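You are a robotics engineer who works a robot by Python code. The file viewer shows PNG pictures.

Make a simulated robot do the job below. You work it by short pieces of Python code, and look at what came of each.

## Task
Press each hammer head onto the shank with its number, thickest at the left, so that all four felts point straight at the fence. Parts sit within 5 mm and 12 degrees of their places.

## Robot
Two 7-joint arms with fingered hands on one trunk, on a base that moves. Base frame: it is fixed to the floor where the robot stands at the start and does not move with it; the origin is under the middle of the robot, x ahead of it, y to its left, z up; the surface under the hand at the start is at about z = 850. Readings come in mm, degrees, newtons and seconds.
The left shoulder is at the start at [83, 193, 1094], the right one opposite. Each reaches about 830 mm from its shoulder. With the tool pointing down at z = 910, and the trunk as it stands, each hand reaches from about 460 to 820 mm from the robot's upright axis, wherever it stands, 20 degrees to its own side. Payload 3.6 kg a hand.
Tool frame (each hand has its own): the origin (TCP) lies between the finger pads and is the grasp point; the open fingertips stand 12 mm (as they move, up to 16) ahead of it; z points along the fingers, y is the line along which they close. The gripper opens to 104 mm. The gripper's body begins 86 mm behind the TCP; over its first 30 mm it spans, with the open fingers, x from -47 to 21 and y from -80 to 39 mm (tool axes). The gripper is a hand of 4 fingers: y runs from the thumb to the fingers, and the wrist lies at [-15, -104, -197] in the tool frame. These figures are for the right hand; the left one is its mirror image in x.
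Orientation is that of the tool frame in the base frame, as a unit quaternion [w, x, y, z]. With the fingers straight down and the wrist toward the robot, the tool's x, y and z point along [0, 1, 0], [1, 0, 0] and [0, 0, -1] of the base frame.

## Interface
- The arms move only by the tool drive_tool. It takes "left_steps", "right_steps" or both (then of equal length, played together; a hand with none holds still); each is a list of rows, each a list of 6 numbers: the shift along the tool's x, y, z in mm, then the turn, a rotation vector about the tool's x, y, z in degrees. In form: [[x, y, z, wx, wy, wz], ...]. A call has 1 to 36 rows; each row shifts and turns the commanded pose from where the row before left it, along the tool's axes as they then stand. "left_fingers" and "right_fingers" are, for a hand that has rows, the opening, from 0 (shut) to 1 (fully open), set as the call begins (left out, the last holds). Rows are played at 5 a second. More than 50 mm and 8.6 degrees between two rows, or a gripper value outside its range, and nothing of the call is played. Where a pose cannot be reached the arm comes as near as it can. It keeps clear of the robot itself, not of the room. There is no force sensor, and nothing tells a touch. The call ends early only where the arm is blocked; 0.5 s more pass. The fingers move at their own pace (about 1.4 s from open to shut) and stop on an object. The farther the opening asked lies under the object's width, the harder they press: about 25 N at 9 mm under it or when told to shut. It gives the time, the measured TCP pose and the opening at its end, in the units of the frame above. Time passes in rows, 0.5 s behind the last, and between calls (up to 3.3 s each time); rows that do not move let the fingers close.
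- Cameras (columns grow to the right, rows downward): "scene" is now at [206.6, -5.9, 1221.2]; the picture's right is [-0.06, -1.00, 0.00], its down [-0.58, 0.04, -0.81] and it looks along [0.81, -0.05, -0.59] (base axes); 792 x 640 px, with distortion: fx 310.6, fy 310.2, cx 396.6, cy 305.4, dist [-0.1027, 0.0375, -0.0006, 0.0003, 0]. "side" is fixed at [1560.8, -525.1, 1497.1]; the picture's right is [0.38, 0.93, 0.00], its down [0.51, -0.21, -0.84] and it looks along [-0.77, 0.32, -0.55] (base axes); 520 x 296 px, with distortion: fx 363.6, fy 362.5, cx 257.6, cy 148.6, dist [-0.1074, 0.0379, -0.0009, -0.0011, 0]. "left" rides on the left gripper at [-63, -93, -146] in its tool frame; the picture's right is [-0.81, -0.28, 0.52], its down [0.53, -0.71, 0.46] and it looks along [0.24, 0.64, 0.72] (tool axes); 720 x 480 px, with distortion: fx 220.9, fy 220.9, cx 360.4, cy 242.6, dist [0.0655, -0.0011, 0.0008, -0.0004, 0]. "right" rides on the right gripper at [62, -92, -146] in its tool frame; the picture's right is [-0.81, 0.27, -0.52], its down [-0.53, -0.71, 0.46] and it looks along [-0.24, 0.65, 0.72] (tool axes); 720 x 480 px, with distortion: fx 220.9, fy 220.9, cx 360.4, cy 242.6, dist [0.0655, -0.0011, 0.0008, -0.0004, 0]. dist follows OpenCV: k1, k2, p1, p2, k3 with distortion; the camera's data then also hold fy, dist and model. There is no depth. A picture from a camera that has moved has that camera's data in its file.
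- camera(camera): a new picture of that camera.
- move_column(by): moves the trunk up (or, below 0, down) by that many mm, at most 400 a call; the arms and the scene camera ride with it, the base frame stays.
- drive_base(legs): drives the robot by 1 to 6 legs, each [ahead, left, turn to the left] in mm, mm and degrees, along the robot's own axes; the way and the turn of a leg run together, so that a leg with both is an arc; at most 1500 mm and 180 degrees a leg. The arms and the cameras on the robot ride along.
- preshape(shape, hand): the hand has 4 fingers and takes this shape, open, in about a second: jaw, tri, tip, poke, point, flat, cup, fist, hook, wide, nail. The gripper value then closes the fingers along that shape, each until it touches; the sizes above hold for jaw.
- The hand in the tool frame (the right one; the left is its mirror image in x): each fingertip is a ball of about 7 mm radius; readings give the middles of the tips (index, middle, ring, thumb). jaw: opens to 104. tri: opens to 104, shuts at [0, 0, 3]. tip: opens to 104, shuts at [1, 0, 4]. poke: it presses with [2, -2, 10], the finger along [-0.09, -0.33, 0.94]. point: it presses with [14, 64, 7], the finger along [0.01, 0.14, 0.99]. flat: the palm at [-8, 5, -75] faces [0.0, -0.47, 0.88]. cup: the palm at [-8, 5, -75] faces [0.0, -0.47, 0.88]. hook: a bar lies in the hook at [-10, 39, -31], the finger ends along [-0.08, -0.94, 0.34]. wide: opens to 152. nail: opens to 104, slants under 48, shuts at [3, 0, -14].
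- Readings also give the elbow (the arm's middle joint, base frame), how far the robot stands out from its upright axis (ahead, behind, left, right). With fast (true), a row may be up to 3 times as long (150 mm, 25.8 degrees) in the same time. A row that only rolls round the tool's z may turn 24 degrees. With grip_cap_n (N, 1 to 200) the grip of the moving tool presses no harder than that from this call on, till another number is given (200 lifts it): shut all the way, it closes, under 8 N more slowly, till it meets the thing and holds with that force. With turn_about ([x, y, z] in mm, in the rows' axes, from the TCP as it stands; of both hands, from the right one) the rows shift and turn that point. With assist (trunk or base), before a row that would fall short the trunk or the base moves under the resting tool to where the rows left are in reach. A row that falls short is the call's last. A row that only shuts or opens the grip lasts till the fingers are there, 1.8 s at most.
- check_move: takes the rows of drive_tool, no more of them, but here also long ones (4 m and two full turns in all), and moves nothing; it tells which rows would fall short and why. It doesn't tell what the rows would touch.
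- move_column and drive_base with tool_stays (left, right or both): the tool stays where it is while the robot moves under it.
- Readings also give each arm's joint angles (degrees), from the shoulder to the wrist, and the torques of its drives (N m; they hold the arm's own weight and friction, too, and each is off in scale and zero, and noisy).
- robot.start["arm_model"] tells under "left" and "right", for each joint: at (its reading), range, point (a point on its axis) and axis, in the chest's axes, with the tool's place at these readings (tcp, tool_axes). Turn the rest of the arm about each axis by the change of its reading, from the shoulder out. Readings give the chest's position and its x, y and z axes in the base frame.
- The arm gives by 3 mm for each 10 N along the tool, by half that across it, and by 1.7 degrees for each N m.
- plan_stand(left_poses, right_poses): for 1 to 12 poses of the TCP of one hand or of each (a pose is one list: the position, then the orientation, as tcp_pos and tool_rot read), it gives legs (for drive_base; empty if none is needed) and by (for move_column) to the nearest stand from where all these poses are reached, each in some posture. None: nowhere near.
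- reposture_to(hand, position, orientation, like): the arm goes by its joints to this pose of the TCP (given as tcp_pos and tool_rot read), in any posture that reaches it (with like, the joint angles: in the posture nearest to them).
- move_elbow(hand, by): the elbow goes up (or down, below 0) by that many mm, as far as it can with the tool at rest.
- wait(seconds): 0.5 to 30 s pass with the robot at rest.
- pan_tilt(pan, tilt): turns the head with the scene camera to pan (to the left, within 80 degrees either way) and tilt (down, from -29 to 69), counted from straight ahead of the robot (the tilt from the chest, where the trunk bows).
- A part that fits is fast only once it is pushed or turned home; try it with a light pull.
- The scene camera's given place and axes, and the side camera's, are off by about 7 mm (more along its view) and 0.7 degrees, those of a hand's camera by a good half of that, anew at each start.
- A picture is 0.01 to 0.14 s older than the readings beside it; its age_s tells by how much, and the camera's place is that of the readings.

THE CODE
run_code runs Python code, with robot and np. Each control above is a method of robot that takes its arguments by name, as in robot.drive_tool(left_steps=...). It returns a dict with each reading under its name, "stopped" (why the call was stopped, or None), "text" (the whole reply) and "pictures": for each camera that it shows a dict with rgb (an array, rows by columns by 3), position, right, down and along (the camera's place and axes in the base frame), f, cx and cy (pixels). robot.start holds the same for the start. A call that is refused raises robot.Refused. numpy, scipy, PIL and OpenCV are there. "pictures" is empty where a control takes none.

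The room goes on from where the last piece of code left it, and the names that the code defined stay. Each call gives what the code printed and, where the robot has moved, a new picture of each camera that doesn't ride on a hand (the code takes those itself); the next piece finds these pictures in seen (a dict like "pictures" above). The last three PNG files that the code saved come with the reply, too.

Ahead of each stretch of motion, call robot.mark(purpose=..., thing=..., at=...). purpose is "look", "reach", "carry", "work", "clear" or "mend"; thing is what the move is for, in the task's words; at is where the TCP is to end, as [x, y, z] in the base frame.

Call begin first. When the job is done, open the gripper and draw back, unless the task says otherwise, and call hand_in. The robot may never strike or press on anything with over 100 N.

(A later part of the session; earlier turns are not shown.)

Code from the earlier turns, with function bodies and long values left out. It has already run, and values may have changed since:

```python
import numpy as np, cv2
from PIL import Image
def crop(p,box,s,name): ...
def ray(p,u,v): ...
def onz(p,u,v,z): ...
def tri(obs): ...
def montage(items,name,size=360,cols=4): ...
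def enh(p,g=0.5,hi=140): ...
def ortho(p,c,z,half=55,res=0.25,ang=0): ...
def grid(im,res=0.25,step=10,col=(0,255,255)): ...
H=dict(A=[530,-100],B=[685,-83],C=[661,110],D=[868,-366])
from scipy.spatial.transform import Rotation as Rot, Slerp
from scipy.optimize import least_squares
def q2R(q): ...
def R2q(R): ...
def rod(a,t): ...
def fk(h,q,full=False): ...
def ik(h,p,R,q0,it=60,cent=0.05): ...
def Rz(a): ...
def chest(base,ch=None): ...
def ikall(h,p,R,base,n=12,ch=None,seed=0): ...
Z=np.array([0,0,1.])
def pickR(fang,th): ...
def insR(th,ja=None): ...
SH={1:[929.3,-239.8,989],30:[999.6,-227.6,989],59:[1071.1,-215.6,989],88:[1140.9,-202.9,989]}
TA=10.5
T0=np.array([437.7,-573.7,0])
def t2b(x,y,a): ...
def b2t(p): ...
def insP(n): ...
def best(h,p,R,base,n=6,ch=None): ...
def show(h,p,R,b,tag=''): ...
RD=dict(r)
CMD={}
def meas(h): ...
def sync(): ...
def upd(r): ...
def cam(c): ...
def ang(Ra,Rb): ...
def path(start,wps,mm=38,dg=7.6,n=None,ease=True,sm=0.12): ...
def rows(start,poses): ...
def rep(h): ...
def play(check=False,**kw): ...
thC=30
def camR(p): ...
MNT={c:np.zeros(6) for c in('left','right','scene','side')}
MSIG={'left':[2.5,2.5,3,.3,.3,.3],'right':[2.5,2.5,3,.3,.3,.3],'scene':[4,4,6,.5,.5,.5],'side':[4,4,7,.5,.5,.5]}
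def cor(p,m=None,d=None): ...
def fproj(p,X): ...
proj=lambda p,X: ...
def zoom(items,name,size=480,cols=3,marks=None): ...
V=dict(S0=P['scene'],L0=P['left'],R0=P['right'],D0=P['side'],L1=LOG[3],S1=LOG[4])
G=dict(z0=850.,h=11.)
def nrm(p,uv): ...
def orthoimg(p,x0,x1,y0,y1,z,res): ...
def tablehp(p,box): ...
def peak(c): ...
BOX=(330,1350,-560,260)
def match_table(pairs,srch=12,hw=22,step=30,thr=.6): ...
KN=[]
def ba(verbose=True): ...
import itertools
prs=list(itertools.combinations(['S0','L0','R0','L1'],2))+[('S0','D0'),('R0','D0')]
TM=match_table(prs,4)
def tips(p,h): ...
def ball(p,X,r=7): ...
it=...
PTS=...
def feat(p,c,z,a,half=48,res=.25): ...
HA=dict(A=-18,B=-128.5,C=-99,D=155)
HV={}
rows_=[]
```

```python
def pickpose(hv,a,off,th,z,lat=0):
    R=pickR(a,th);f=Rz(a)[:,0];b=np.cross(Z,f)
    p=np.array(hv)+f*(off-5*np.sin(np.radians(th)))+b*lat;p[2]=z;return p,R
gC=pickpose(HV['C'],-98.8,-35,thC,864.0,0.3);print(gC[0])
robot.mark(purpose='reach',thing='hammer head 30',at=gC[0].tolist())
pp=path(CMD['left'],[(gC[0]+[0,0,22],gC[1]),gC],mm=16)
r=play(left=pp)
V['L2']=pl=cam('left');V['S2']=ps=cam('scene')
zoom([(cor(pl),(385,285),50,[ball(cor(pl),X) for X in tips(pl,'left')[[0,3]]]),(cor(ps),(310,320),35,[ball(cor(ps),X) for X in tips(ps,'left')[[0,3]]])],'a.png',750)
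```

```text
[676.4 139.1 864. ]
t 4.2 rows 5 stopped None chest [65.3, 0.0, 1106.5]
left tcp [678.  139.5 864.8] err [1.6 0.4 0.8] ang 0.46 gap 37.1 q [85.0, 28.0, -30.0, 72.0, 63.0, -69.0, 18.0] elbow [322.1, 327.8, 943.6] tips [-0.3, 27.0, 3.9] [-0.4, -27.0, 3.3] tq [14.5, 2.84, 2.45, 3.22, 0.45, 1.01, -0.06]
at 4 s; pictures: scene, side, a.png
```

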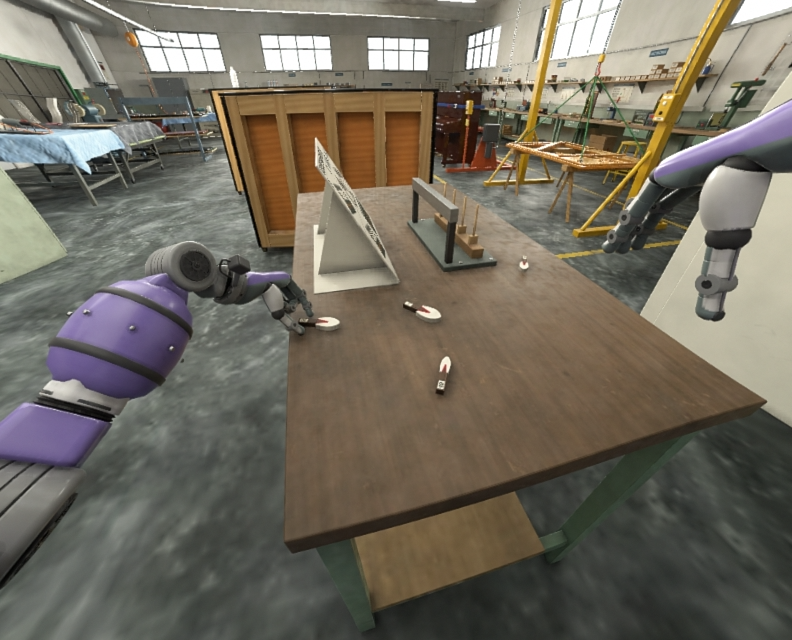

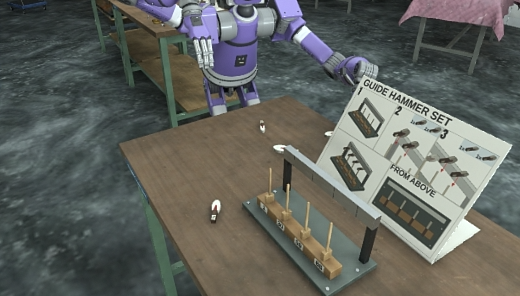

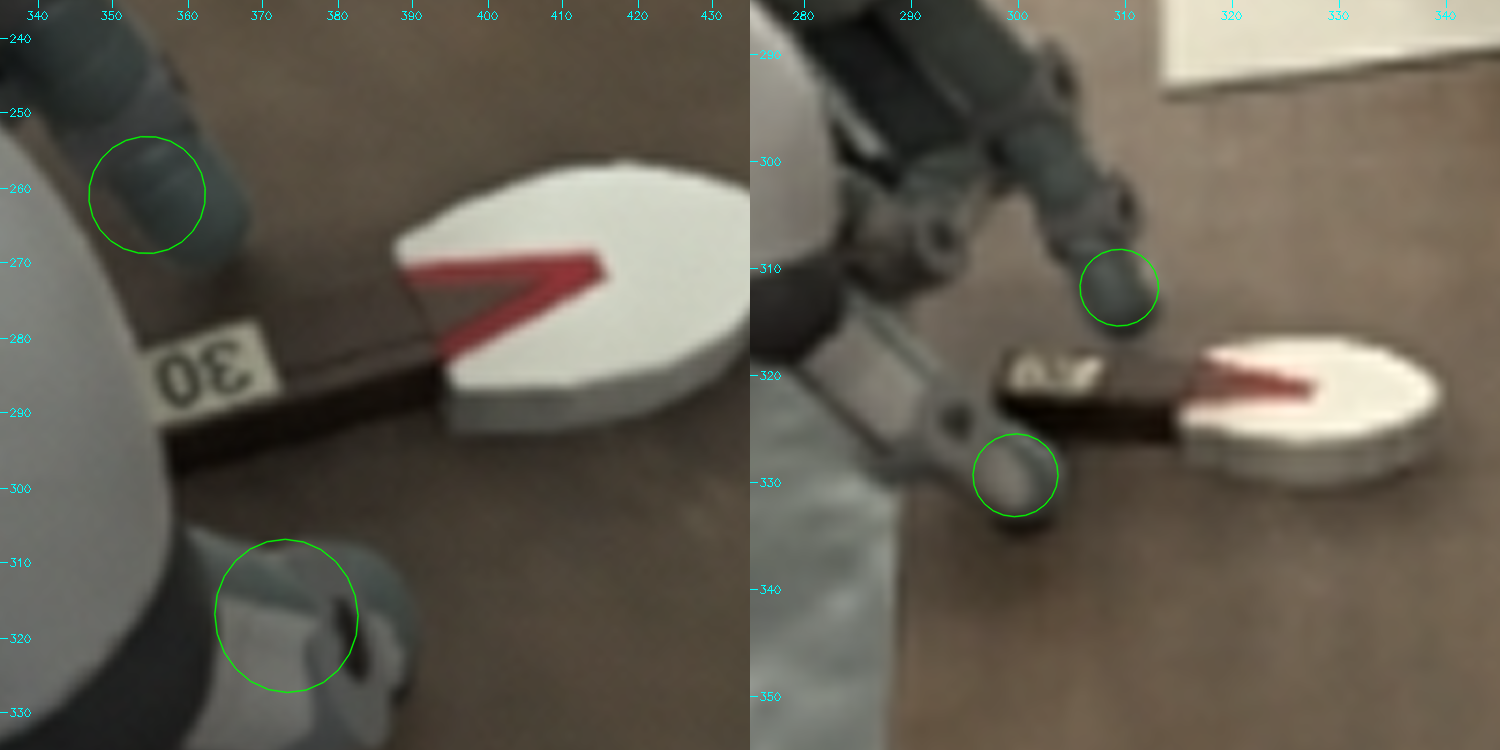

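```python
TM.update(match_table([('S0','L2'),('L0','L2'),('L1','L2'),('R0','L2'),('S1','L0'),('S1','L1'),('S1','R0'),('S2','L0'),('S2','L2'),('S2','R0'),('S0','S1'),('S0','S2')],5))
PTS['iL1']=dict(L1=(361.0,264.4),S1=(301.2,292.4));PTS['iL2']=dict(L2=(360.6,263.0),S2=(309.8,312.7))
info=ba(False)
for n,k in [('iL1','L1'),('iL2','L2')]:
    rd=V[k]['rd'];R=q2R(rd['left_tool_rot']);print(info[n],R.T@(info[n][0]-rd['left_tcp_pos']),rd['left_fingertips'][0],V[k]['d'])
obs=[(cor(V[v]),*proj(cor(V[v]),feat(V[v],H['C'],G['z0']+10,HA['C']))[0]) for v in ['S0','L0','R0','L1','L2']]
print(tri(obs))
```

```text
S0 L2 84; L0 L2 78; L1 L2 103; R0 L2 68; S1 L0 130; S1 L1 105; S1 R0 221; S2 L0 132; S2 L2 90; S2 R0 223; S0 S1 398; S0 S2 391; 
z0 857.60 +- 1.31
left [ 4.54 -2.    3.57  0.19  0.    0.18] [1.54 1.55 1.41 0.06 0.09 0.1 ]
right [-2.24 -0.94  7.03  0.17 -0.09  0.  ] [1.46 1.52 1.71 0.11 0.11 0.12]
scene [ 3.12 -5.4  14.48  0.19 -0.03  0.12] [1.4  1.47 2.11 0.06 0.11 0.09]
side [-1.76 -8.7  49.57 -0.36 -0.37 -0.05] [2.32 1.46 4.58 0.03 0.1  0.07]
(array([687.87, 131.1 , 918.2 ]), np.float64(0.515941267042308)) [-12.85  16.19   3.34] [-0.3, 25.0, 3.8] [ 0.98  0.38  0.58 -0.06 -0.06 -0.01]
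(array([693.77, 124.68, 868.45]), np.float64(0.24027476119306357)) [-12.31  17.94   2.86] [-0.3, 27.0, 3.9] [ 0.13  0.39 -1.45  0.01  0.07  0.05]
(array([668.15,  96.99, 867.94]), [0.6712281847627511, 0.3738662882502181, 0.4762914716758436, 0.32789106103971416, 0.282262811420202])
at 4 s; pictures: none, as the robot has not moved
```

```python
def match_table(pairs,srch=12,hw=22,step=36,thr=.6):
    hp={k:tablehp(cor(V[k]),BOX) for k in set(sum(map(list,pairs),[]))};out={}
    for a,b in pairs:
        A,oa=hp[a];B,ob=hp[b];m=hw+srch;Xa=[];Xb=[];Wt=[]
        for y in range(m,A.shape[0]-m,step):
            for x in range(m,A.shape[1]-m,step):
                if oa[y-hw:y+hw+1,x-hw:x+hw+1].mean()<.93 or ob[y-hw:y+hw+1,x-hw:x+hw+1].mean()<.93:continue
                pk=peak(cv2.matchTemplate(B[y-m:y+m+1,x-m:x+m+1],A[y-hw:y+hw+1,x-hw:x+hw+1],cv2.TM_CCOEFF_NORMED))
                if pk is None or pk[1]<thr:continue
                Xa.append([BOX[0]+x,BOX[2]+y,G['z0']]);Xb.append([BOX[0]+x+pk[0][0]-srch,BOX[2]+y+pk[0][1]-srch,G['z0']])
                Wt.append(np.linalg.cholesky(pk[2]/(1.05-pk[1])*14).T)
        if len(Xa)>=4:
            cb=cor(V[b]);Xb=np.array(Xb)
            def nn(X):
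                c=(X-cb['position'])@camR(cb);return c[:,:2]/c[:,2:]
            J=np.stack([nn(Xb+[1,0,0])-nn(Xb),nn(Xb+[0,1,0])-nn(Xb)],-1)
            out[(a,b)]=(nrm(V[a],fproj(cor(V[a]),np.array(Xa))),nrm(V[b],fproj(cb,Xb)),np.array(Wt)@np.linalg.inv(J))
        print(a,b,len(Xa),end='; ')
    print();return out
TIPOBS=[]
def ba(verbose=True,free=None):
    keys=list(V);cams=list(MNT)
    x0=np.concatenate([MNT[c] for c in cams]+[V[k].get('d',np.zeros(6)) for k in keys]+[G.get('tipoff',np.zeros(3)),[G['z0']]])
    pn={n:[(k,nrm(V[k],[uv])[0]) for k,uv in o.items()] for n,o in PTS.items()}
    R0={k:Rot.from_matrix(camR(V[k])).as_matrix() for k in keys}
    cache={}
    def C_(k,e):
        key=(k,e.tobytes())
        if key not in cache:
            if len(cache)>5000:cache.clear()
            R2=R0[k]@Rot.from_rotvec(np.radians(e[3:])).as_matrix();q={a:V[k][a] for a in('f','fy','cx','cy','dist')}
            q['position']=V[k]['position']+R0[k]@e[:3];q['right'],q['down'],q['along']=R2.T;q['R']=R2;q['key']=key;cache[key]=q
        return cache[key]
    pc={}
    def res(x,det=False):
        M={c:x[6*i:6*i+6] for i,c in enumerate(cams)};Dl={k:x[24+6*i:30+6*i] for i,k in enumerate(keys)};z=x[-1];to=x[-4:-1]
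        C={k:C_(k,M[V[k]['name']]+Dl[k]) for k in keys}
        r=[M[c]/MSIG[c] for c in cams]+[Dl[k]/(np.array([.7,.7,.7,.08,.08,.08]) if V[k]['name']!='side' else .02) for k in keys]+[[(z-850)/4],to/[1,1.5,2]]
        npri=sum(map(len,r));info={}
        for (a,b),(na,nb,Wt) in TM.items():
            key=(C[a]['key'],C[b]['key'],z)
            if key not in pc:
                if len(pc)>20000:pc.clear()
                d=na@C[a]['R'].T;X=C[a]['position']+d*((z-C[a]['position'][2])/d[:,2])[:,None]
                c=(X-C[b]['position'])@C[b]['R'];e=c[:,:2]/c[:,2:]-nb[:,:2];pc[key]=np.einsum('nij,nj->ni',Wt,e).ravel()
            r.append(pc[key])
            if det:info[(a,b)]=round(float(np.median(np.abs(pc[key]))),2)
        for n,o in pn.items():
            A=np.zeros((3,3));bb=np.zeros(3)
            for k,v in o:
                d=C[k]['R']@v;d/=np.linalg.norm(d);Mx=np.eye(3)-np.outer(d,d);A+=Mx;bb+=Mx@C[k]['position']
            X=np.linalg.solve(A,bb);e=np.concatenate([fproj(C[k],X)[0]-PTS[n][k] for k,v in o]);r.append(e/.4);info[n]=(X,round(float(np.abs(e).max()),2))
        for k,h,uv,sg in TIPOBS:
            rd=V[k]['rd'];X=np.array(rd[h+'_tcp_pos'])+q2R(rd[h+'_tool_rot'])@(np.array(rd[h+'_fingertips'][0])+to*[1 if h=='right' else -1,1,1])
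            e=fproj(C[k],X)[0]-uv;r.append(e/sg);info[('tip',k,h)]=e
        r=np.concatenate(r);t=r[npri:];r[npri:]=np.sign(t)*np.sqrt(2*1.5**2*np.log1p(t*t/(2*1.5**2)))
        return info if det else r
    def jac(x):
        r0=res(x);J=np.zeros((len(r0),len(x)))
        for i in range(len(x)):
            y=x.copy();y[i]+=1e-4;J[:,i]=(res(y)-r0)/1e-4
        return J
    s=least_squares(res,x0,jac=jac,max_nfev=25,ftol=1e-6);x=s.x
    for i,c in enumerate(cams):MNT[c]=x[6*i:6*i+6].copy()
    for i,k in enumerate(keys):V[k]['d']=x[24+6*i:30+6*i].copy()
    G['z0']=x[-1];G['tipoff']=x[-4:-1];sd=np.sqrt(np.diag(np.linalg.inv(s.jac.T@s.jac)))
    print('z0 %.2f +- %.2f'%(x[-1],sd[-1]),'tipoff',x[-4:-1])
    for i,c in enumerate(cams):print(c,MNT[c],sd[6*i:6*i+6])
    info=res(x,True)
    if verbose:
        for k,v in info.items():
            if not(isinstance(k,tuple) and len(k)==2) or v>.8:print(k,v)
    return info
prs=[('L0','S0'),('R0','S0'),('L1','S0'),('L0','R0'),('L1','L0'),('L1','R0'),('S0','D0'),('R0','D0'),('L2','S0'),('L2','L0'),('L2','L1'),('L2','R0'),('S0','S1'),('S0','S2')]
TM=match_table(prs,4)
info=ba()
TIPOBS=[('L1','left',(361.0,264.4),.9),('S1','left',(301.2,292.4),.7),('L2','left',(360.6,263.0),.9),('S2','left',(309.8,312.7),.7),('R0','right',(368.5,232.5),.9),('S0','right',(609.5,246),1.0)]
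PTS.pop('iL1');PTS.pop('iL2')
info=ba()
obs=[(cor(V[v]),*proj(cor(V[v]),feat(V[v],H['C'],G['z0']+10,HA['C']))[0]) for v in ['S0','L0','R0','L1','L2']]
print(tri(obs))
```

```text
L0 S0 79; R0 S0 150; L1 S0 68; L0 R0 84; L1 L0 59; L1 R0 63; S0 D0 138; R0 D0 111; L2 S0 61; L2 L0 53; L2 L1 76; L2 R0 50; S0 S1 275; S0 S2 265; 
z0 852.11 +- 1.32 tipoff [0. 0. 0.]
left [-4.09  0.25  0.33  0.21 -0.04  0.17] [1.56 1.55 1.42 0.05 0.08 0.09]
right [ 1.43  2.08 -1.7   0.2  -0.07  0.01] [1.47 1.53 1.72 0.09 0.09 0.11]
scene [ 0.2  -3.94  1.01  0.2  -0.07  0.11] [1.41 1.47 2.13 0.05 0.1  0.08]
side [-1.38 -1.32 10.45 -0.32 -0.38 -0.01] [2.31 1.5  4.66 0.03 0.09 0.06]
s1 (array([ 937.2 , -247.01,  994.03]), 0.22)
s30 (array([1005.36, -233.74,  993.78]), 0.19)
s59 (array([1074.35, -221.36,  993.94]), 0.45)
s88 (array([1141.66, -208.4 ,  992.37]), 0.58)
f1 (array([ 878.17, -167.8 , 1001.64]), 0.86)
f2 (array([ 874.52, -166.34,  972.19]), 0.13)
iL1 (array([692.49, 139.76, 914.84]), 0.51)
iL2 (array([698.49, 133.11, 863.46]), 0.28)
z0 851.45 +- 1.06 tipoff [ 0.67 -1.69 -0.41]
left [-5.24 -1.19  1.74  0.22 -0.01  0.2 ] [1.   1.08 1.22 0.05 0.07 0.08]
right [ 2.36  1.18 -0.92  0.18 -0.05  0.04] [1.12 1.2  1.5  0.09 0.09 0.1 ]
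scene [-0.04 -4.96  1.86  0.2  -0.03  0.14] [0.93 1.13 1.74 0.05 0.09 0.07]
side [-1.92  0.56  5.62 -0.32 -0.33  0.01] [1.84 1.26 3.66 0.03 0.08 0.06]
s1 (array([ 940.28, -248.14,  993.75]), 0.22)
s30 (array([1008.64, -234.91,  993.5 ]), 0.19)
s59 (array([1077.83, -222.55,  993.66]), 0.45)
s88 (array([1145.33, -209.61,  992.09]), 0.58)
f1 (array([ 881.16, -168.67, 1001.38]), 0.85)
f2 (array([ 877.5 , -167.18,  971.86]), 0.13)
('tip', 'L1', 'left') [-0.59 -0.08]
('tip', 'S1', 'left') [0.03 0.76]
('tip', 'L2', 'left') [-0.2  -1.11]
('tip', 'S2', 'left') [ 0.24 -0.07]
('tip', 'R0', 'right') [0.47 0.33]
('tip', 'S0', 'right') [-0.23  0.72]
(array([673.02, 105.67, 861.09]), [0.15650742501234965, 0.5611016453880647, 0.1531829567998461, 0.551650863039897, 0.1944953104259178])
at 4 s; pictures: none, as the robot has not moved
```

```python
HV['C']=np.array([673.02,105.67,861.1])
tgt=(CMD['left'][0]+[0.7,3.0,-4.0],CMD['left'][1])
r=play(left=path(CMD['left'],[tgt],n=1))
V['L3']=pl=cam('left')
r=play(left=[CMD['left']],left_fingers=0.0)
pl2=cam('left');ps=cam('scene')
zoom([(cor(pl),(385,285),50),(cor(pl2),(385,285),50),(cor(ps),(310,320),35)],'a.png',600)
```

```text
t 4.9 rows 1 stopped None chest [65.0, -0.2, 1106.5]
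left tcp [677.2 141.1 861.5] err [ 0.1 -1.   1.5] ang 0.43 gap 37.5 q [85.0, 28.0, -29.0, 72.0, 63.0, -69.0, 17.0] elbow [321.2, 327.2, 942.1] tips [-1.3, 26.1, 4.0] [0.0, -27.4, 3.0] tq [12.62, 3.79, 1.97, 1.98, -0.04, 0.46, -0.26]
t 5.6 rows 1 stopped None chest [65.0, -0.1, 1106.5]
left tcp [678.6 141.4 862.8] err [ 1.5 -0.7  2.8] ang 0.32 gap 24.1 q [85.0, 28.0, -29.0, 72.0, 63.0, -69.0, 17.0] elbow [321.5, 329.2, 944.7] tips [-1.6, 18.3, 5.1] [-0.3, -23.0, 2.9] tq [12.31, 3.03, 1.29, 2.27, 0.11, 0.23, -0.25]
at 6 s; pictures: scene, side, a.png
```

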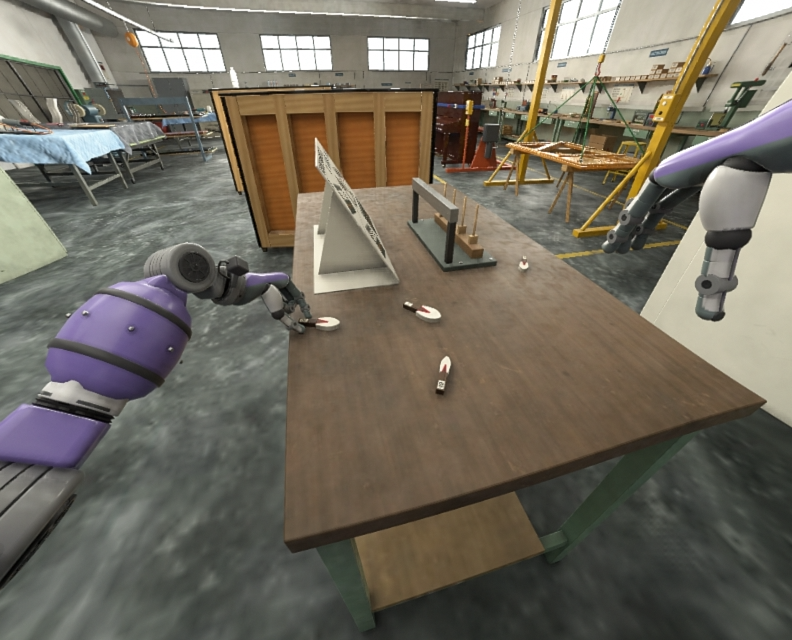

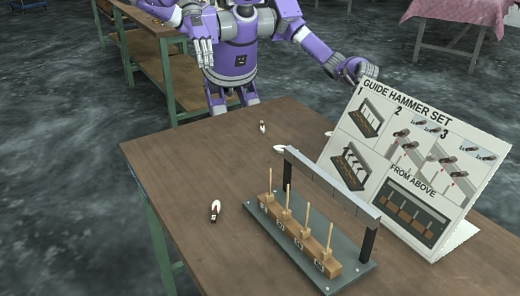

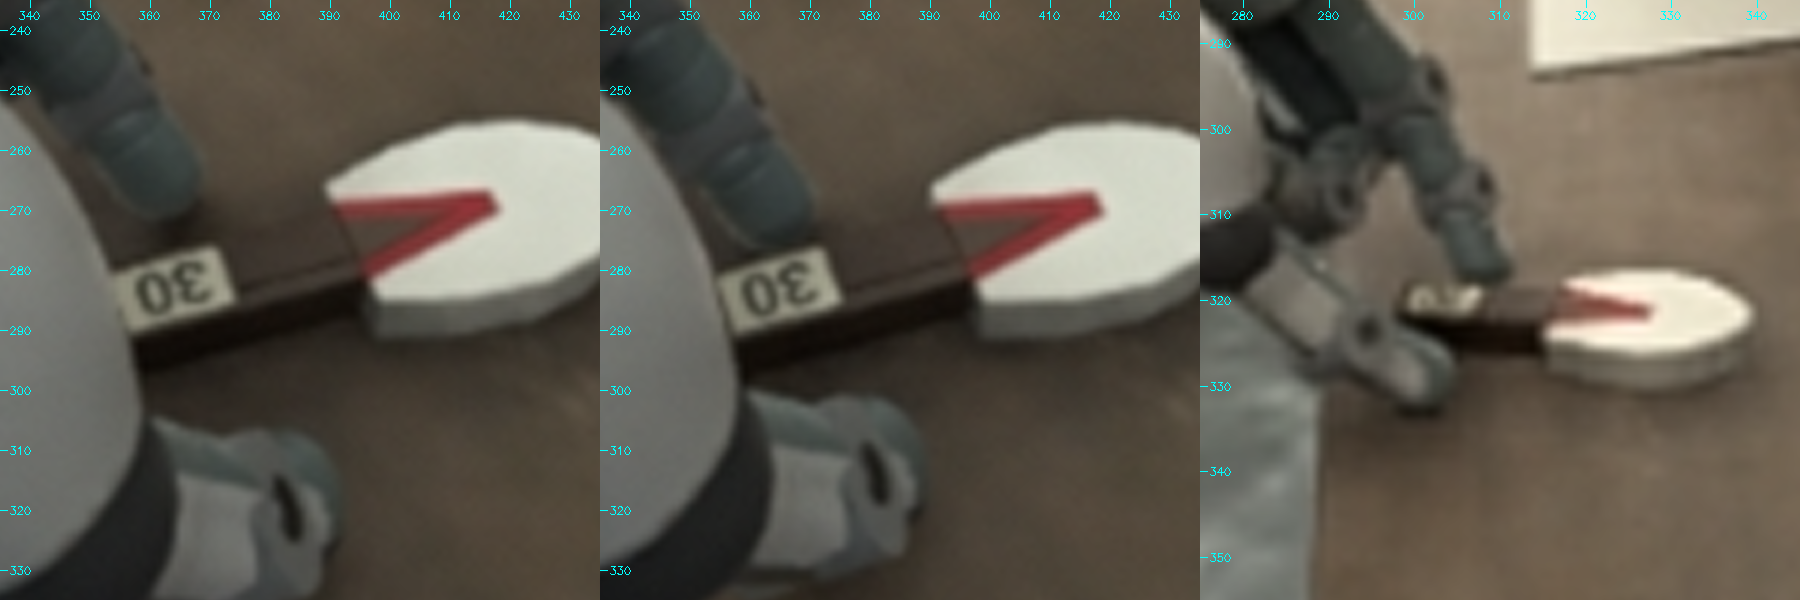

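```python
pl=cam('left')
tgt=(CMD['left'][0]+[0,0,1.2],CMD['left'][1])
r=play(left=[tgt,tgt,tgt],left_fingers=0.0)
pl2=cam('left');ps=cam('scene')
zoom([(cor(pl),(385,285),50),(cor(pl2),(385,285),50),(cor(ps),(310,320),35)],'a.png',600)
```

```text
t 6.7 rows 3 stopped None chest [65.0, -0.1, 1106.5]
left tcp [676.2 142.2 861.9] err [-0.9  0.1  0.7] ang 0.27 gap 7.1 q [85.0, 28.0, -29.0, 72.0, 63.0, -69.0, 18.0] elbow [321.5, 329.2, 944.7] tips [-1.7, 6.3, 3.6] [-2.0, -13.4, 3.8] tq [13.03, 2.12, 1.65, 2.28, 0.1, 0.93, -0.22]
at 7 s; pictures: scene, side, a.png
```

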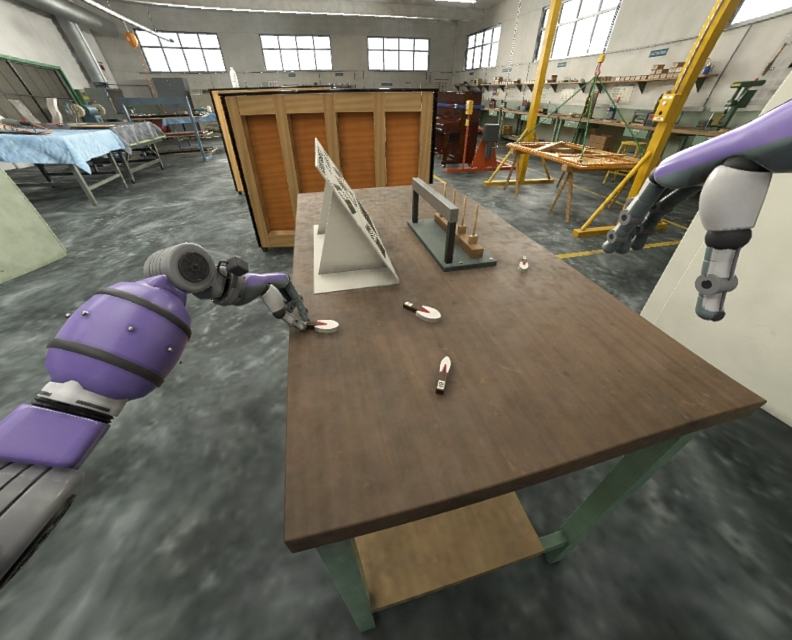

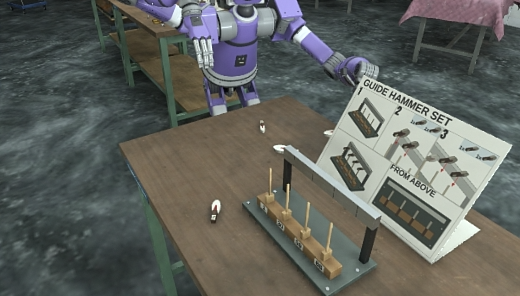

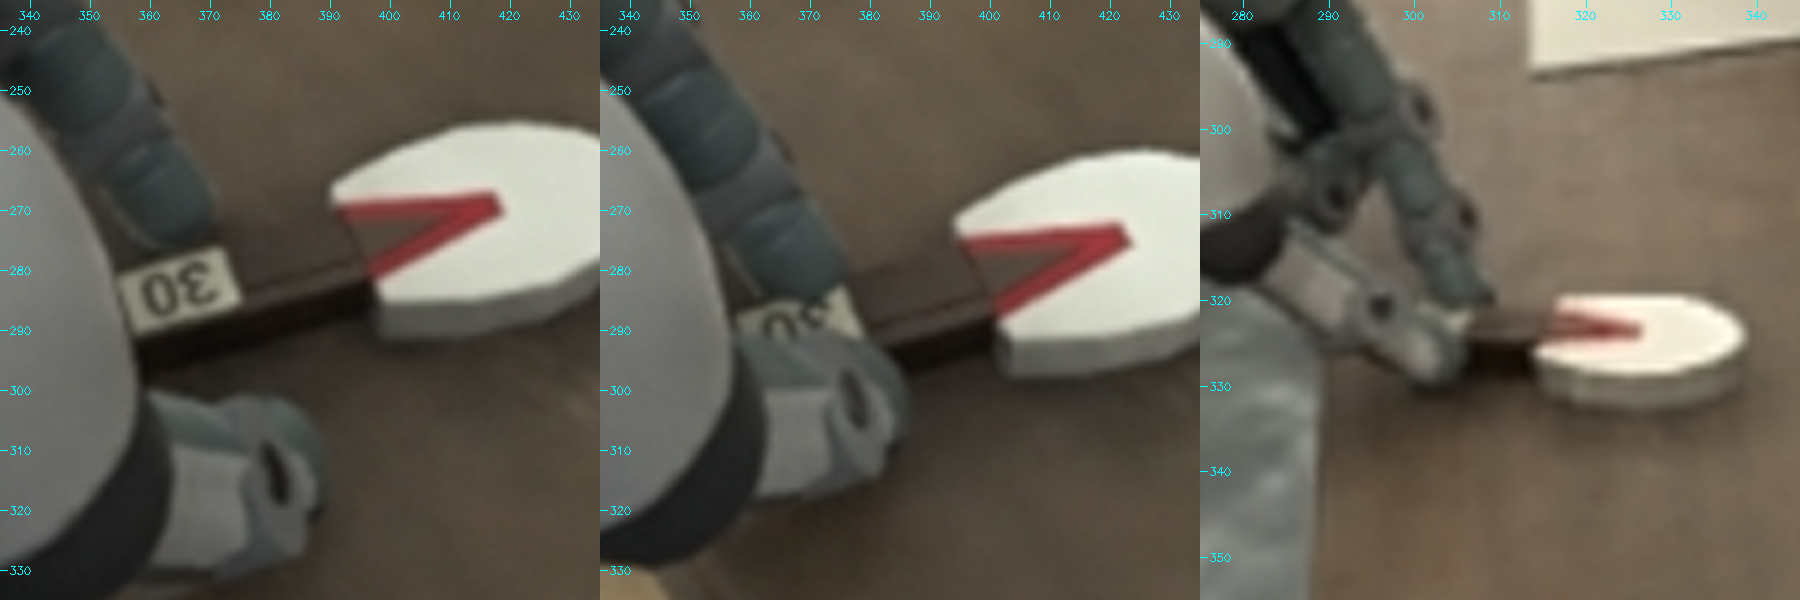

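```python
robot.mark(purpose='carry',thing='hammer head 30',at=[677,142,890])
tgt=(CMD['left'][0]+[0,0,28],CMD['left'][1])
r=play(left=path(CMD['left'],[tgt],n=4))
pl3=cam('left');ps=cam('scene');pr=cam('right')
zoom([(cor(pl2),(395,285),55),(cor(pl3),(395,285),55),(cor(ps),(310,310),35),(cor(pr),proj(cor(pr),[675,120,890])[0],35)],'a.png',700,2)
```

```text
t 7.8 rows 4 stopped None chest [65.3, 0.0, 1106.5]
left tcp [677.7 142.7 888.5] err [ 0.6  0.6 -0.7] ang 0.27 gap 6.5 q [88.0, 28.0, -29.0, 73.0, 63.0, -72.0, 19.0] elbow [330.2, 328.9, 953.2] tips [-2.8, 8.9, 4.7] [-1.0, -14.0, 2.5] tq [15.09, 1.44, 2.19, 2.83, 0.46, 1.07, -0.06]
at 8 s; pictures: scene, side, a.png
```

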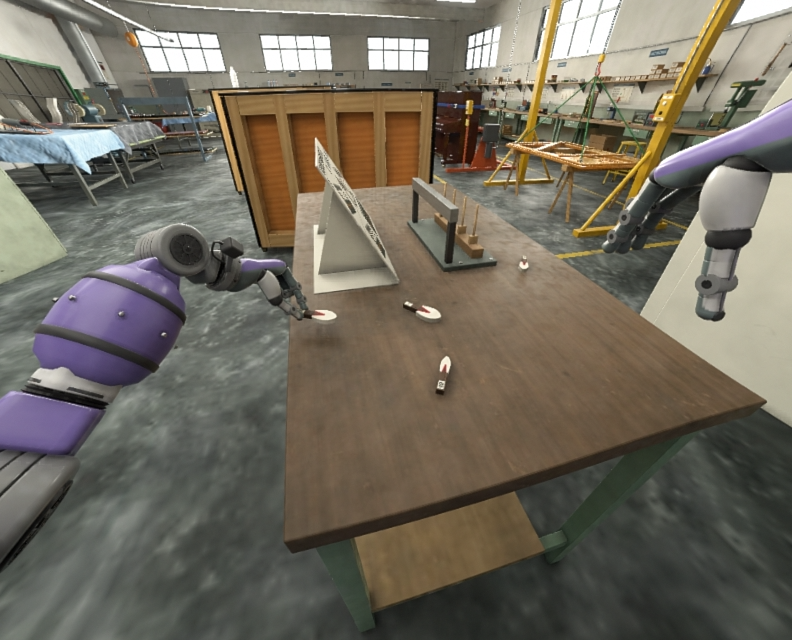

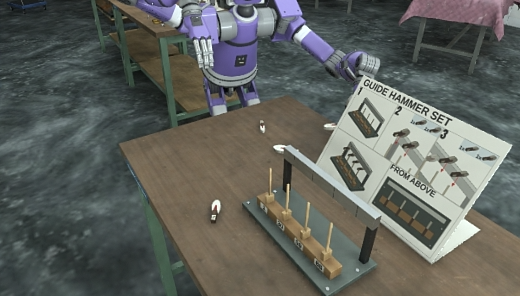

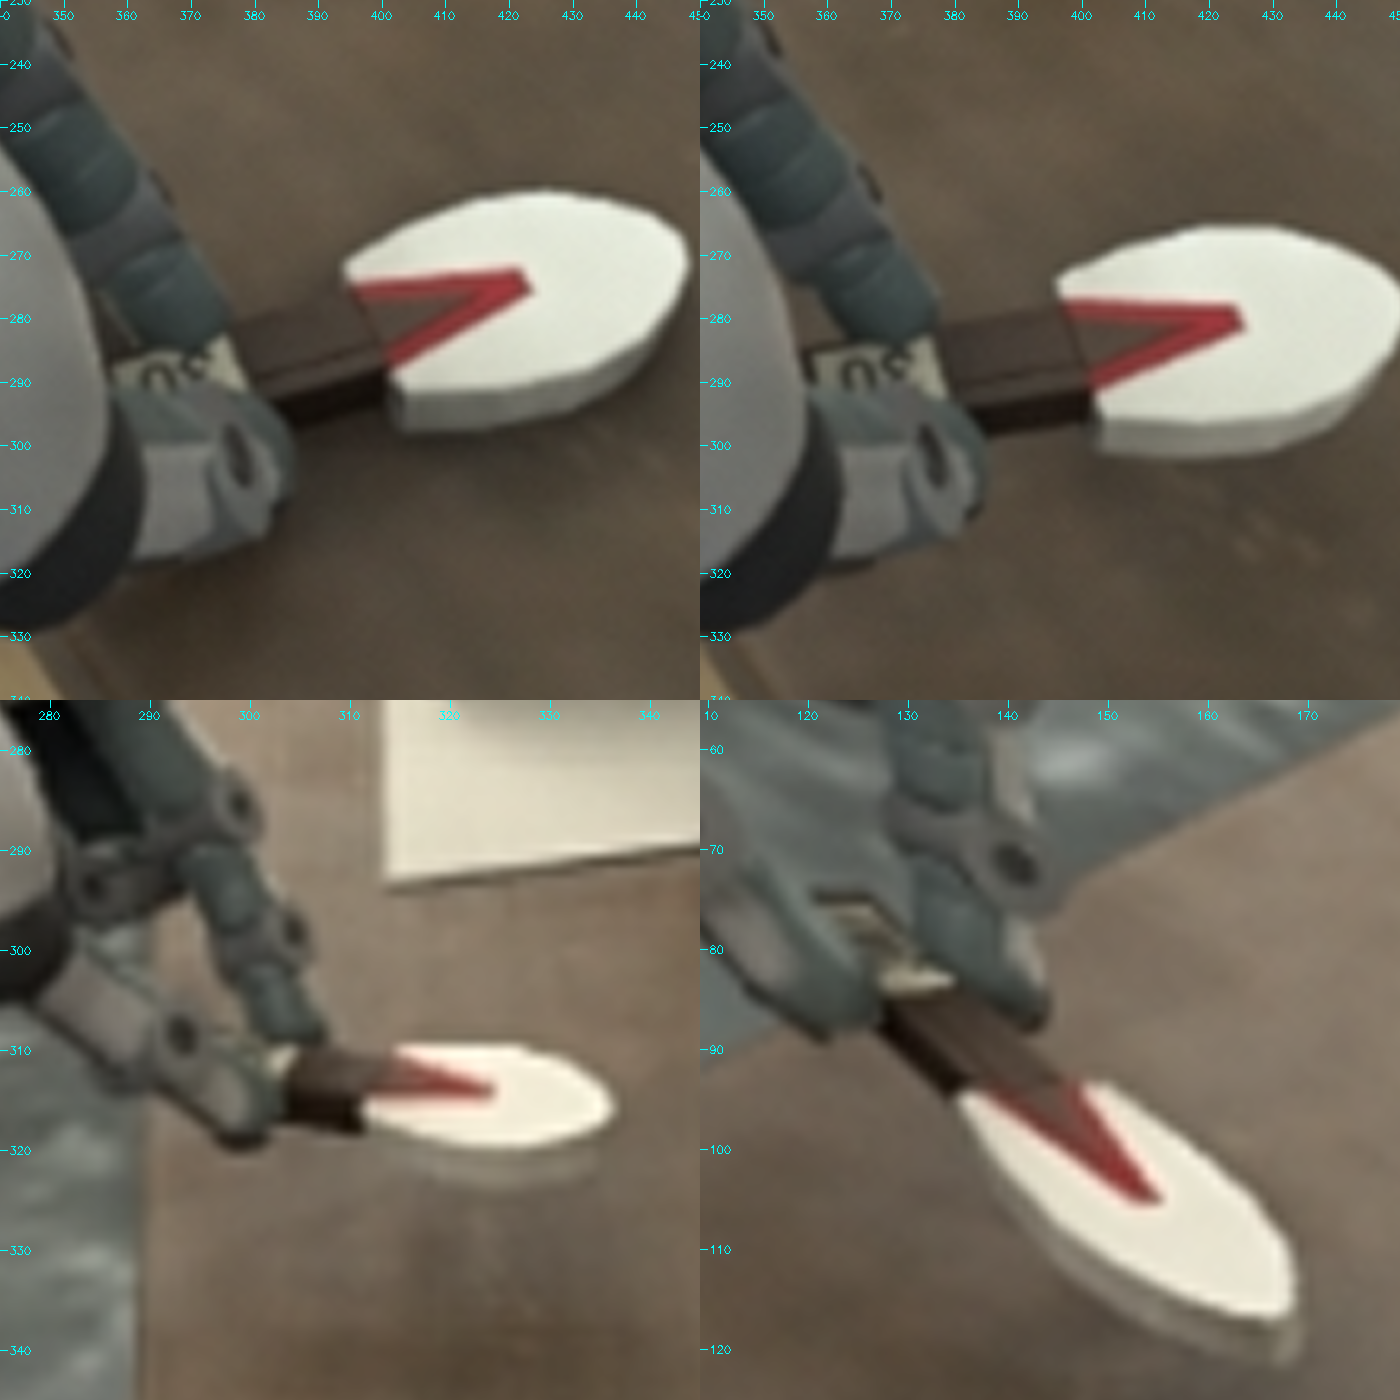

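```python
def curchest(): return np.array(RD['chest position'],float),Rot.from_matrix(np.array(RD['chest axes']).T).as_matrix()
def curq(h): return np.array(RD[h+'_joint angles'],float)
def ikcur(h,p,R,q0=None,**kw):
    cp,cR=curchest();q,e,mg=ik(h,cR.T@(np.array(p)-cp),cR.T@R,curq(h) if q0 is None else q0,**kw)
    return q,e,mg,cR@fk(h,q,True)[2][3]+cp
def jpath(h,goal,qg,mm=40,dg=7.8,lift=0,q0=None,start=None,n=None):
    cp,cR=curchest();q0=curq(h) if q0 is None else q0;start=start or CMD[h]
    def F(q):
        p,R=fk(h,q);return cR@p+cp,cR@R
    a=F(q0);b=F(qg);W=[];ts=np.linspace(0,1,41)[1:]
    for t in ts:
        p,R=F(q0+(qg-q0)*t)
        p=p+(start[0]-a[0])*(1-t)+(goal[0]-b[0])*t+Z*lift*np.sin(np.pi*t)
        R=Rot.from_rotvec(Rot.from_matrix(start[1]@a[1].T).as_rotvec()*(1-t)+Rot.from_matrix(goal[1]@b[1].T).as_rotvec()*t).as_matrix()@R
        W.append((p,R))
    return path(start,W,mm,dg,n=n,sm=0.0)
def straighten(pp,start,wps):
    n=len(pp);W=np.array([start]+wps,float);s=np.r_[0,np.cumsum(np.linalg.norm(np.diff(W,axis=0),axis=1))]
    t=np.arange(1,n+1)/n;t=(t*t*(3-2*t)*.5+.5*t)*s[-1];out=[]
    for ti,(p,R) in zip(t,pp):
        rad=min(.15*s[-1],ti,s[-1]-ti);ts=ti+np.linspace(-rad,rad,7)
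        out.append((np.array([np.interp(ts,s,W[:,k]).mean() for k in range(3)]),R))
    return out
def levelR(hd):
    z=Rz(hd)[:,0];return np.column_stack([np.cross(-Z,z),-Z,z])
goal=(np.array([610,250,1030.]),levelR(-15))
q,e,mg,el=ikcur('left',*goal,q0=np.array([110,25,-70,100,46,-57,-122.]));print(q,e,mg,el)
pp=jpath('left',goal,q)
pp=straighten(pp,CMD['left'][0],[[665,170,960],goal[0]])
qq=curq('left')
for p,R in pp[::2]+[pp[-1]]:
    qq,e,mg,el=ikcur('left',p,R,qq,it=25);print(p.round(0),'z',R[:,2],'y',R[:,1],qq.round(0),round(e,1),el.round(0))
print(len(pp));play(check=True,left=pp)
```

```text
[ 114.6    71.79  -72.71  120.59   60.34  -56.08 -138.84] 2.608492445497302e-13 23.40949992928779 [ 205.98  480.3  1086.22]
[676. 144. 893.] z [-0.06 -0.45 -0.89] y [ 0.98 -0.19  0.03] [ 90.  32. -35.  75.  67. -68.  19.] 0.0 [325. 343. 967.]
[675. 147. 902.] z [ 0.03 -0.29 -0.96] y [ 0.93 -0.34  0.13] [ 93.  35. -42.  79.  66. -65.  11.] 0.0 [323. 357. 982.]
[673. 151. 913.] z [ 0.13 -0.13 -0.98] y [ 0.85 -0.5   0.18] [ 96.  38. -47.  84.  65. -63.   3.] 0.0 [322. 368. 996.]
[671. 157. 926.] z [ 0.25  0.02 -0.97] y [ 0.74 -0.65  0.18] [ 99.  40. -52.  88.  64. -62.  -6.] 0.0 [ 320.  377. 1010.]
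[668. 163. 940.] z [ 0.38  0.15 -0.91] y [ 0.61 -0.78  0.12] [102.  42. -55.  92.  62. -62. -15.] 0.0 [ 318.  386. 1022.]
[664. 170. 953.] z [ 0.51  0.26 -0.82] y [ 0.48 -0.87  0.02] [104.  45. -58.  97.  60. -63. -25.] 0.0 [ 314.  394. 1033.]
[658. 179. 966.] z [ 0.63  0.33 -0.7 ] y [ 0.36 -0.93 -0.12] [106.  47. -60. 101.  58. -63. -36.] 0.0 [ 307.  404. 1040.]
[651. 190. 978.] z [ 0.74  0.36 -0.57] y [ 0.24 -0.93 -0.28] [106.  50. -62. 106.  56. -63. -47.] 0.0 [ 297.  415. 1046.]
[643. 202. 988.] z [ 0.84  0.34 -0.43] y [ 0.13 -0.88 -0.45] [107.  53. -63. 110.  55. -63. -60.] 0.0 [ 285.  427. 1051.]
[636. 213. 997.] z [ 0.91  0.29 -0.29] y [ 0.05 -0.78 -0.62] [107.  57. -63. 114.  55. -63. -73.] 0.0 [ 272.  439. 1055.]
[ 628.  223. 1007.] z [ 0.96  0.2  -0.17] y [-0.01 -0.64 -0.77] [107.  60. -64. 117.  55. -62. -87.] 0.0 [ 257.  450. 1060.]
[ 622.  233. 1015.] z [ 0.99  0.07 -0.08] y [-0.04 -0.46 -0.89] [ 108.   64.  -66.  119.   56.  -61. -102.] 0.0 [ 241.  461. 1066.]
[ 616.  241. 1022.] z [ 1.   -0.07 -0.02] y [-0.04 -0.26 -0.97] [ 110.   68.  -68.  120.   57.  -59. -118.] 0.0 [ 225.  471. 1074.]
[ 612.  247. 1028.] z [ 0.97 -0.22  0.  ] y [-0.01 -0.05 -1.  ] [ 113.   71.  -71.  121.   59.  -57. -135.] 0.0 [ 211.  478. 1083.]
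[ 610.  250. 1030.] z [ 0.97 -0.26 -0.  ] y [-0.  0. -1.] [ 114.   72.  -72.  121.   60.  -56. -139.] 0.0 [ 206.  480. 1086.]
28
every row is in reach
left fingertips at the last pose, as now bent (base frame): [[615.0, 251.0, 1022.0], [552.0, 256.0, 1032.0], [540.0, 243.0, 1033.0], [614.0, 250.0, 1044.0]]
at 8 s; pictures: scene, side
```

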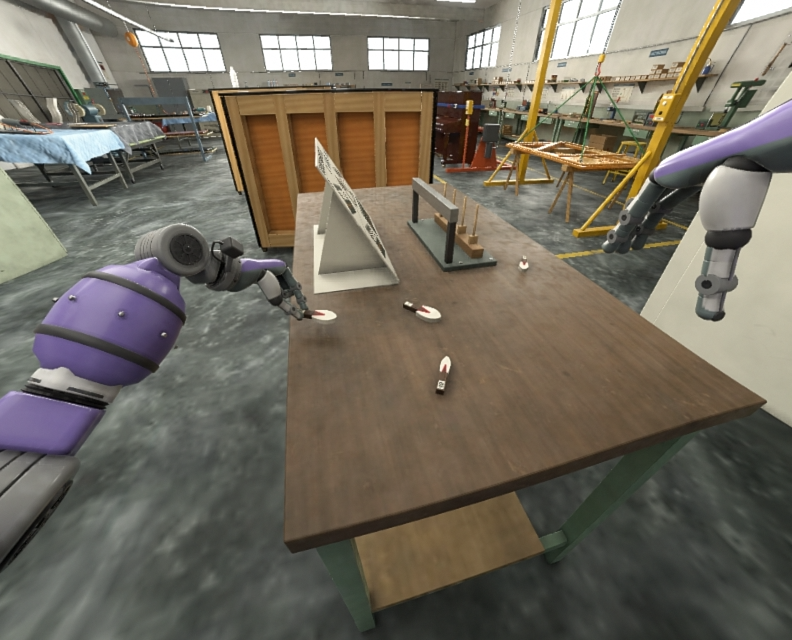

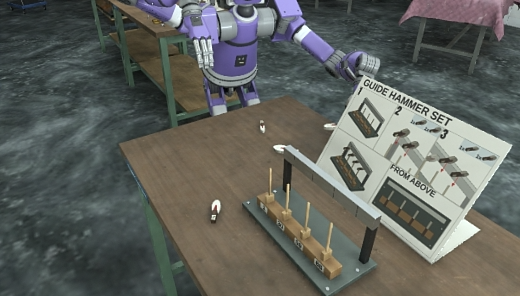

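```python
inC=[pl3,ps,pr]
robot.mark(purpose='carry',thing='hammer head 30',at=goal[0].tolist())
r=play(left=pp)
pl4=cam('left');ps4=cam('scene');pr4=cam('right')
X=goal[0]+[20,10,0]
zoom([(cor(pl3),(395,285),60),(cor(pl4),(395,285),60),(cor(ps4),proj(cor(ps4),X)[0],60),(cor(pr4),proj(cor(pr4),X)[0],60)],'a.png',700,2)
```

```text
t 13.9 rows 28 stopped None chest [65.3, 0.0, 1106.5]
left tcp [ 611.5  251.  1029.4] err [ 1.5  1.  -0.6] ang 0.29 gap 7.6 q [103.0, 70.0, -58.0, 120.0, 60.0, -60.0, -142.0] elbow [206.5, 480.6, 1061.1] tips [-2.0, 7.5, 4.2] [-2.0, -13.3, 3.7] tq [9.18, 1.93, 4.86, -0.28, -0.24, 0.81, -0.19]
at 14 s; pictures: scene, side, a.png
```

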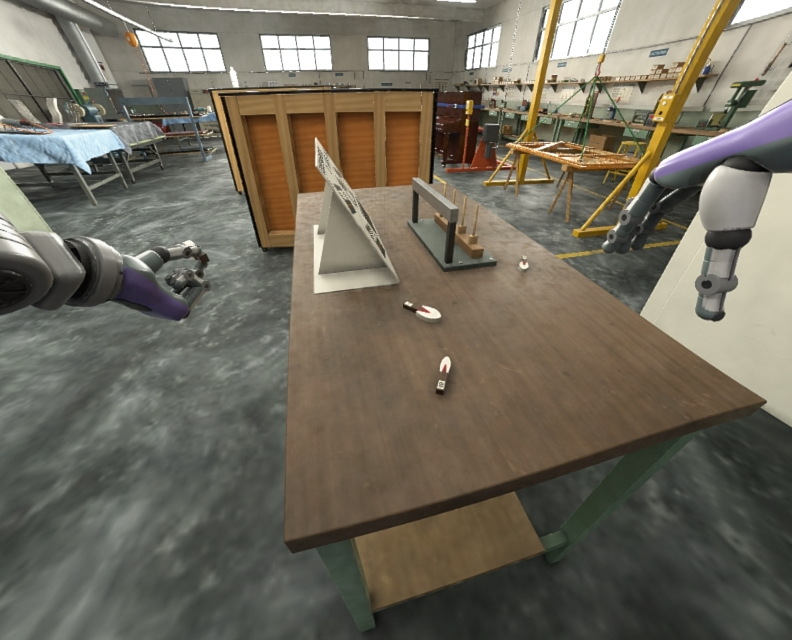

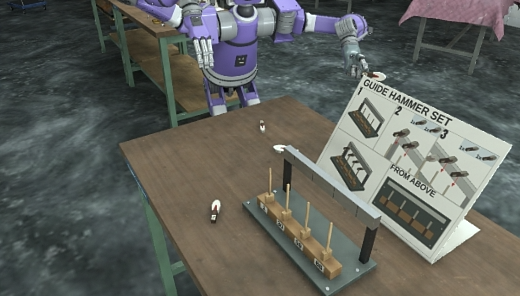

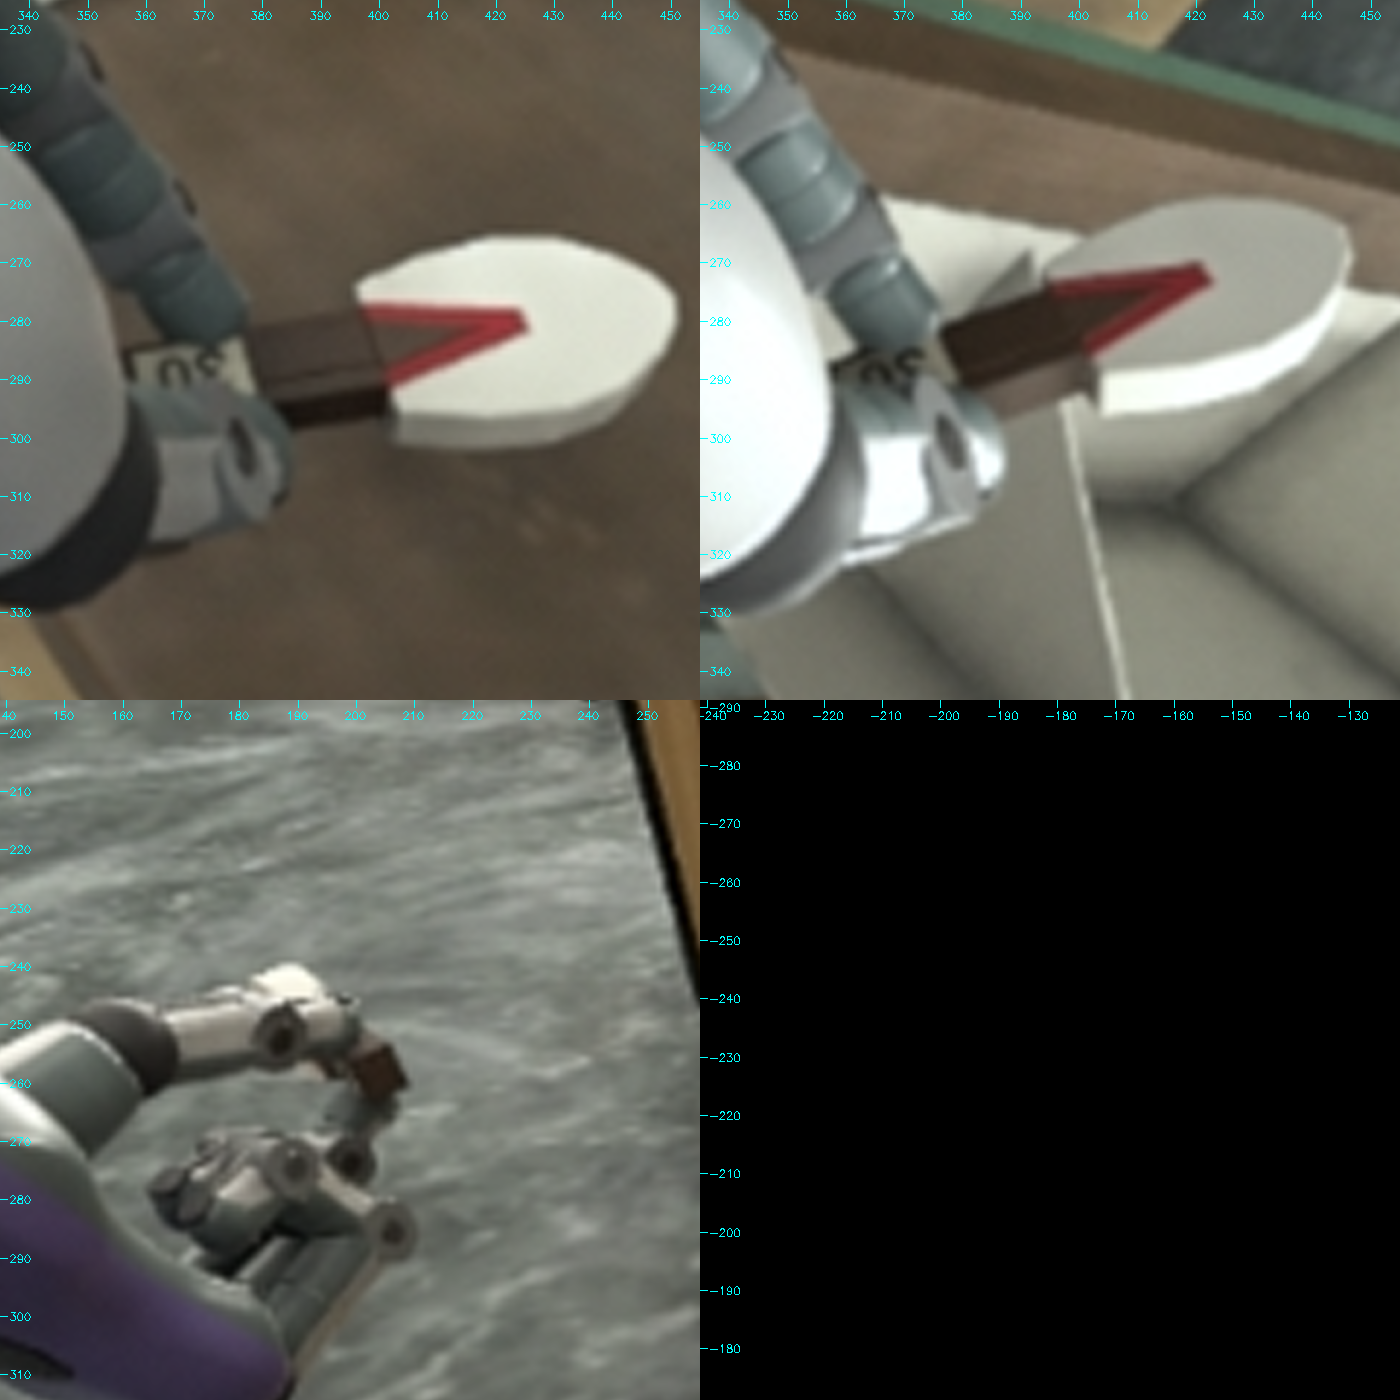

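```python
for k in 'ABD':
    vs={'A':['S0','L0','R0'],'B':['S0','L0','R0','L1','L2'],'D':['S0','D0']}[k]
    obs=[(cor(V[v]),*proj(cor(V[v]),feat(V[v],H[k],G['z0']+10,HA[k]))[0]) for v in vs]
    HV[k],e=tri(obs);print(k,HV[k],np.array(e))
for n in SH: SH[n]=info['s%d'%n][0]
JA=np.degrees(np.arctan2(*(SH[88]-SH[1])[[1,0]]));print(JA)
for th in (25,35):
  gB=pickpose(HV['B'],-128.5,-36,th,862)
  for b in [(36,290,0),(50,290,5),(40,260,8),(70,320,5),(30,240,12)]:
    o=ikall('right',gB[0],gB[1],b,12)
    print(th,b,best('right',gB[0],gB[1],b),[(q.round(0).tolist(),el.round(0).tolist()) for q,mg,el in o[:2]])
```

```text
A [ 543.67 -102.17  861.28] [0.16 0.11 0.19]
B [695.5  -89.62 860.72] [0.26 0.32 0.43 0.1  0.37]
D [ 878.5  -370.02  861.47] [0.31 0.31]
10.642156008691849
25 (36, 290, 0)  33/567 [([126.0, 27.0, -109.0, 51.0, -121.0, 81.0, -120.0], [407.0, -19.0, 1099.0]), ([94.0, 6.0, -3.0, 51.0, -33.0, -91.0, 21.0], [403.0, 70.0, 968.0])]
25 (50, 290, 5)  29/537 [([127.0, 40.0, -108.0, 65.0, -124.0, 85.0, -115.0], [418.0, -48.0, 1104.0]), ([87.0, 3.0, 15.0, 65.0, -46.0, -90.0, 9.0], [418.0, 108.0, 936.0])]
25 (40, 260, 8)  28/536 [([127.0, 41.0, -108.0, 65.0, -123.0, 87.0, -113.0], [424.0, -61.0, 1105.0]), ([88.0, 1.0, 18.0, 65.0, -51.0, -90.0, 9.0], [417.0, 106.0, 937.0])]
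25 (70, 320, 5)  29/521 [([127.0, 47.0, -107.0, 71.0, -126.0, 86.0, -115.0], [418.0, -49.0, 1103.0]), ([85.0, 4.0, 19.0, 71.0, -47.0, -90.0, 3.0], [430.0, 133.0, 923.0])]
25 (30, 240, 12)  26/534 [([127.0, 44.0, -108.0, 66.0, -124.0, 88.0, -112.0], [428.0, -70.0, 1104.0]), ([87.0, 5.0, 17.0, 66.0, -48.0, -93.0, 11.0], [417.0, 91.0, 932.0])]
35 (36, 290, 0)  25/587 [([124.0, 18.0, -112.0, 38.0, -121.0, 84.0, -128.0], [422.0, 28.0, 1087.0]), ([99.0, 5.0, -9.0, 38.0, -37.0, -90.0, 23.0], [414.0, 80.0, 994.0])]
35 (50, 290, 5)  26/557 [([127.0, 33.0, -113.0, 56.0, -123.0, 89.0, -120.0], [437.0, -12.0, 1101.0]), ([90.0, 2.0, 12.0, 56.0, -54.0, -90.0, 10.0], [425.0, 114.0, 948.0])]
35 (40, 260, 8)  24/557 [([127.0, 33.0, -113.0, 56.0, -122.0, 90.0, -119.0], [441.0, -24.0, 1101.0]), ([90.0, 3.0, 12.0, 56.0, -55.0, -91.0, 12.0], [424.0, 102.0, 949.0])]
35 (70, 320, 5)  25/539 [([128.0, 40.0, -112.0, 64.0, -125.0, 89.0, -119.0], [439.0, -17.0, 1104.0]), ([86.0, 2.0, 17.0, 64.0, -56.0, -89.0, 3.0], [435.0, 141.0, 931.0])]
35 (30, 240, 12)  23/555 [([90.0, 3.0, 16.0, 57.0, -58.0, -91.0, 11.0], [424.0, 103.0, 948.0]), ([127.0, 36.0, -113.0, 57.0, -122.0, 92.0, -117.0], [445.0, -32.0, 1101.0])]
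at 14 s; pictures: none, as the robot has not moved
```

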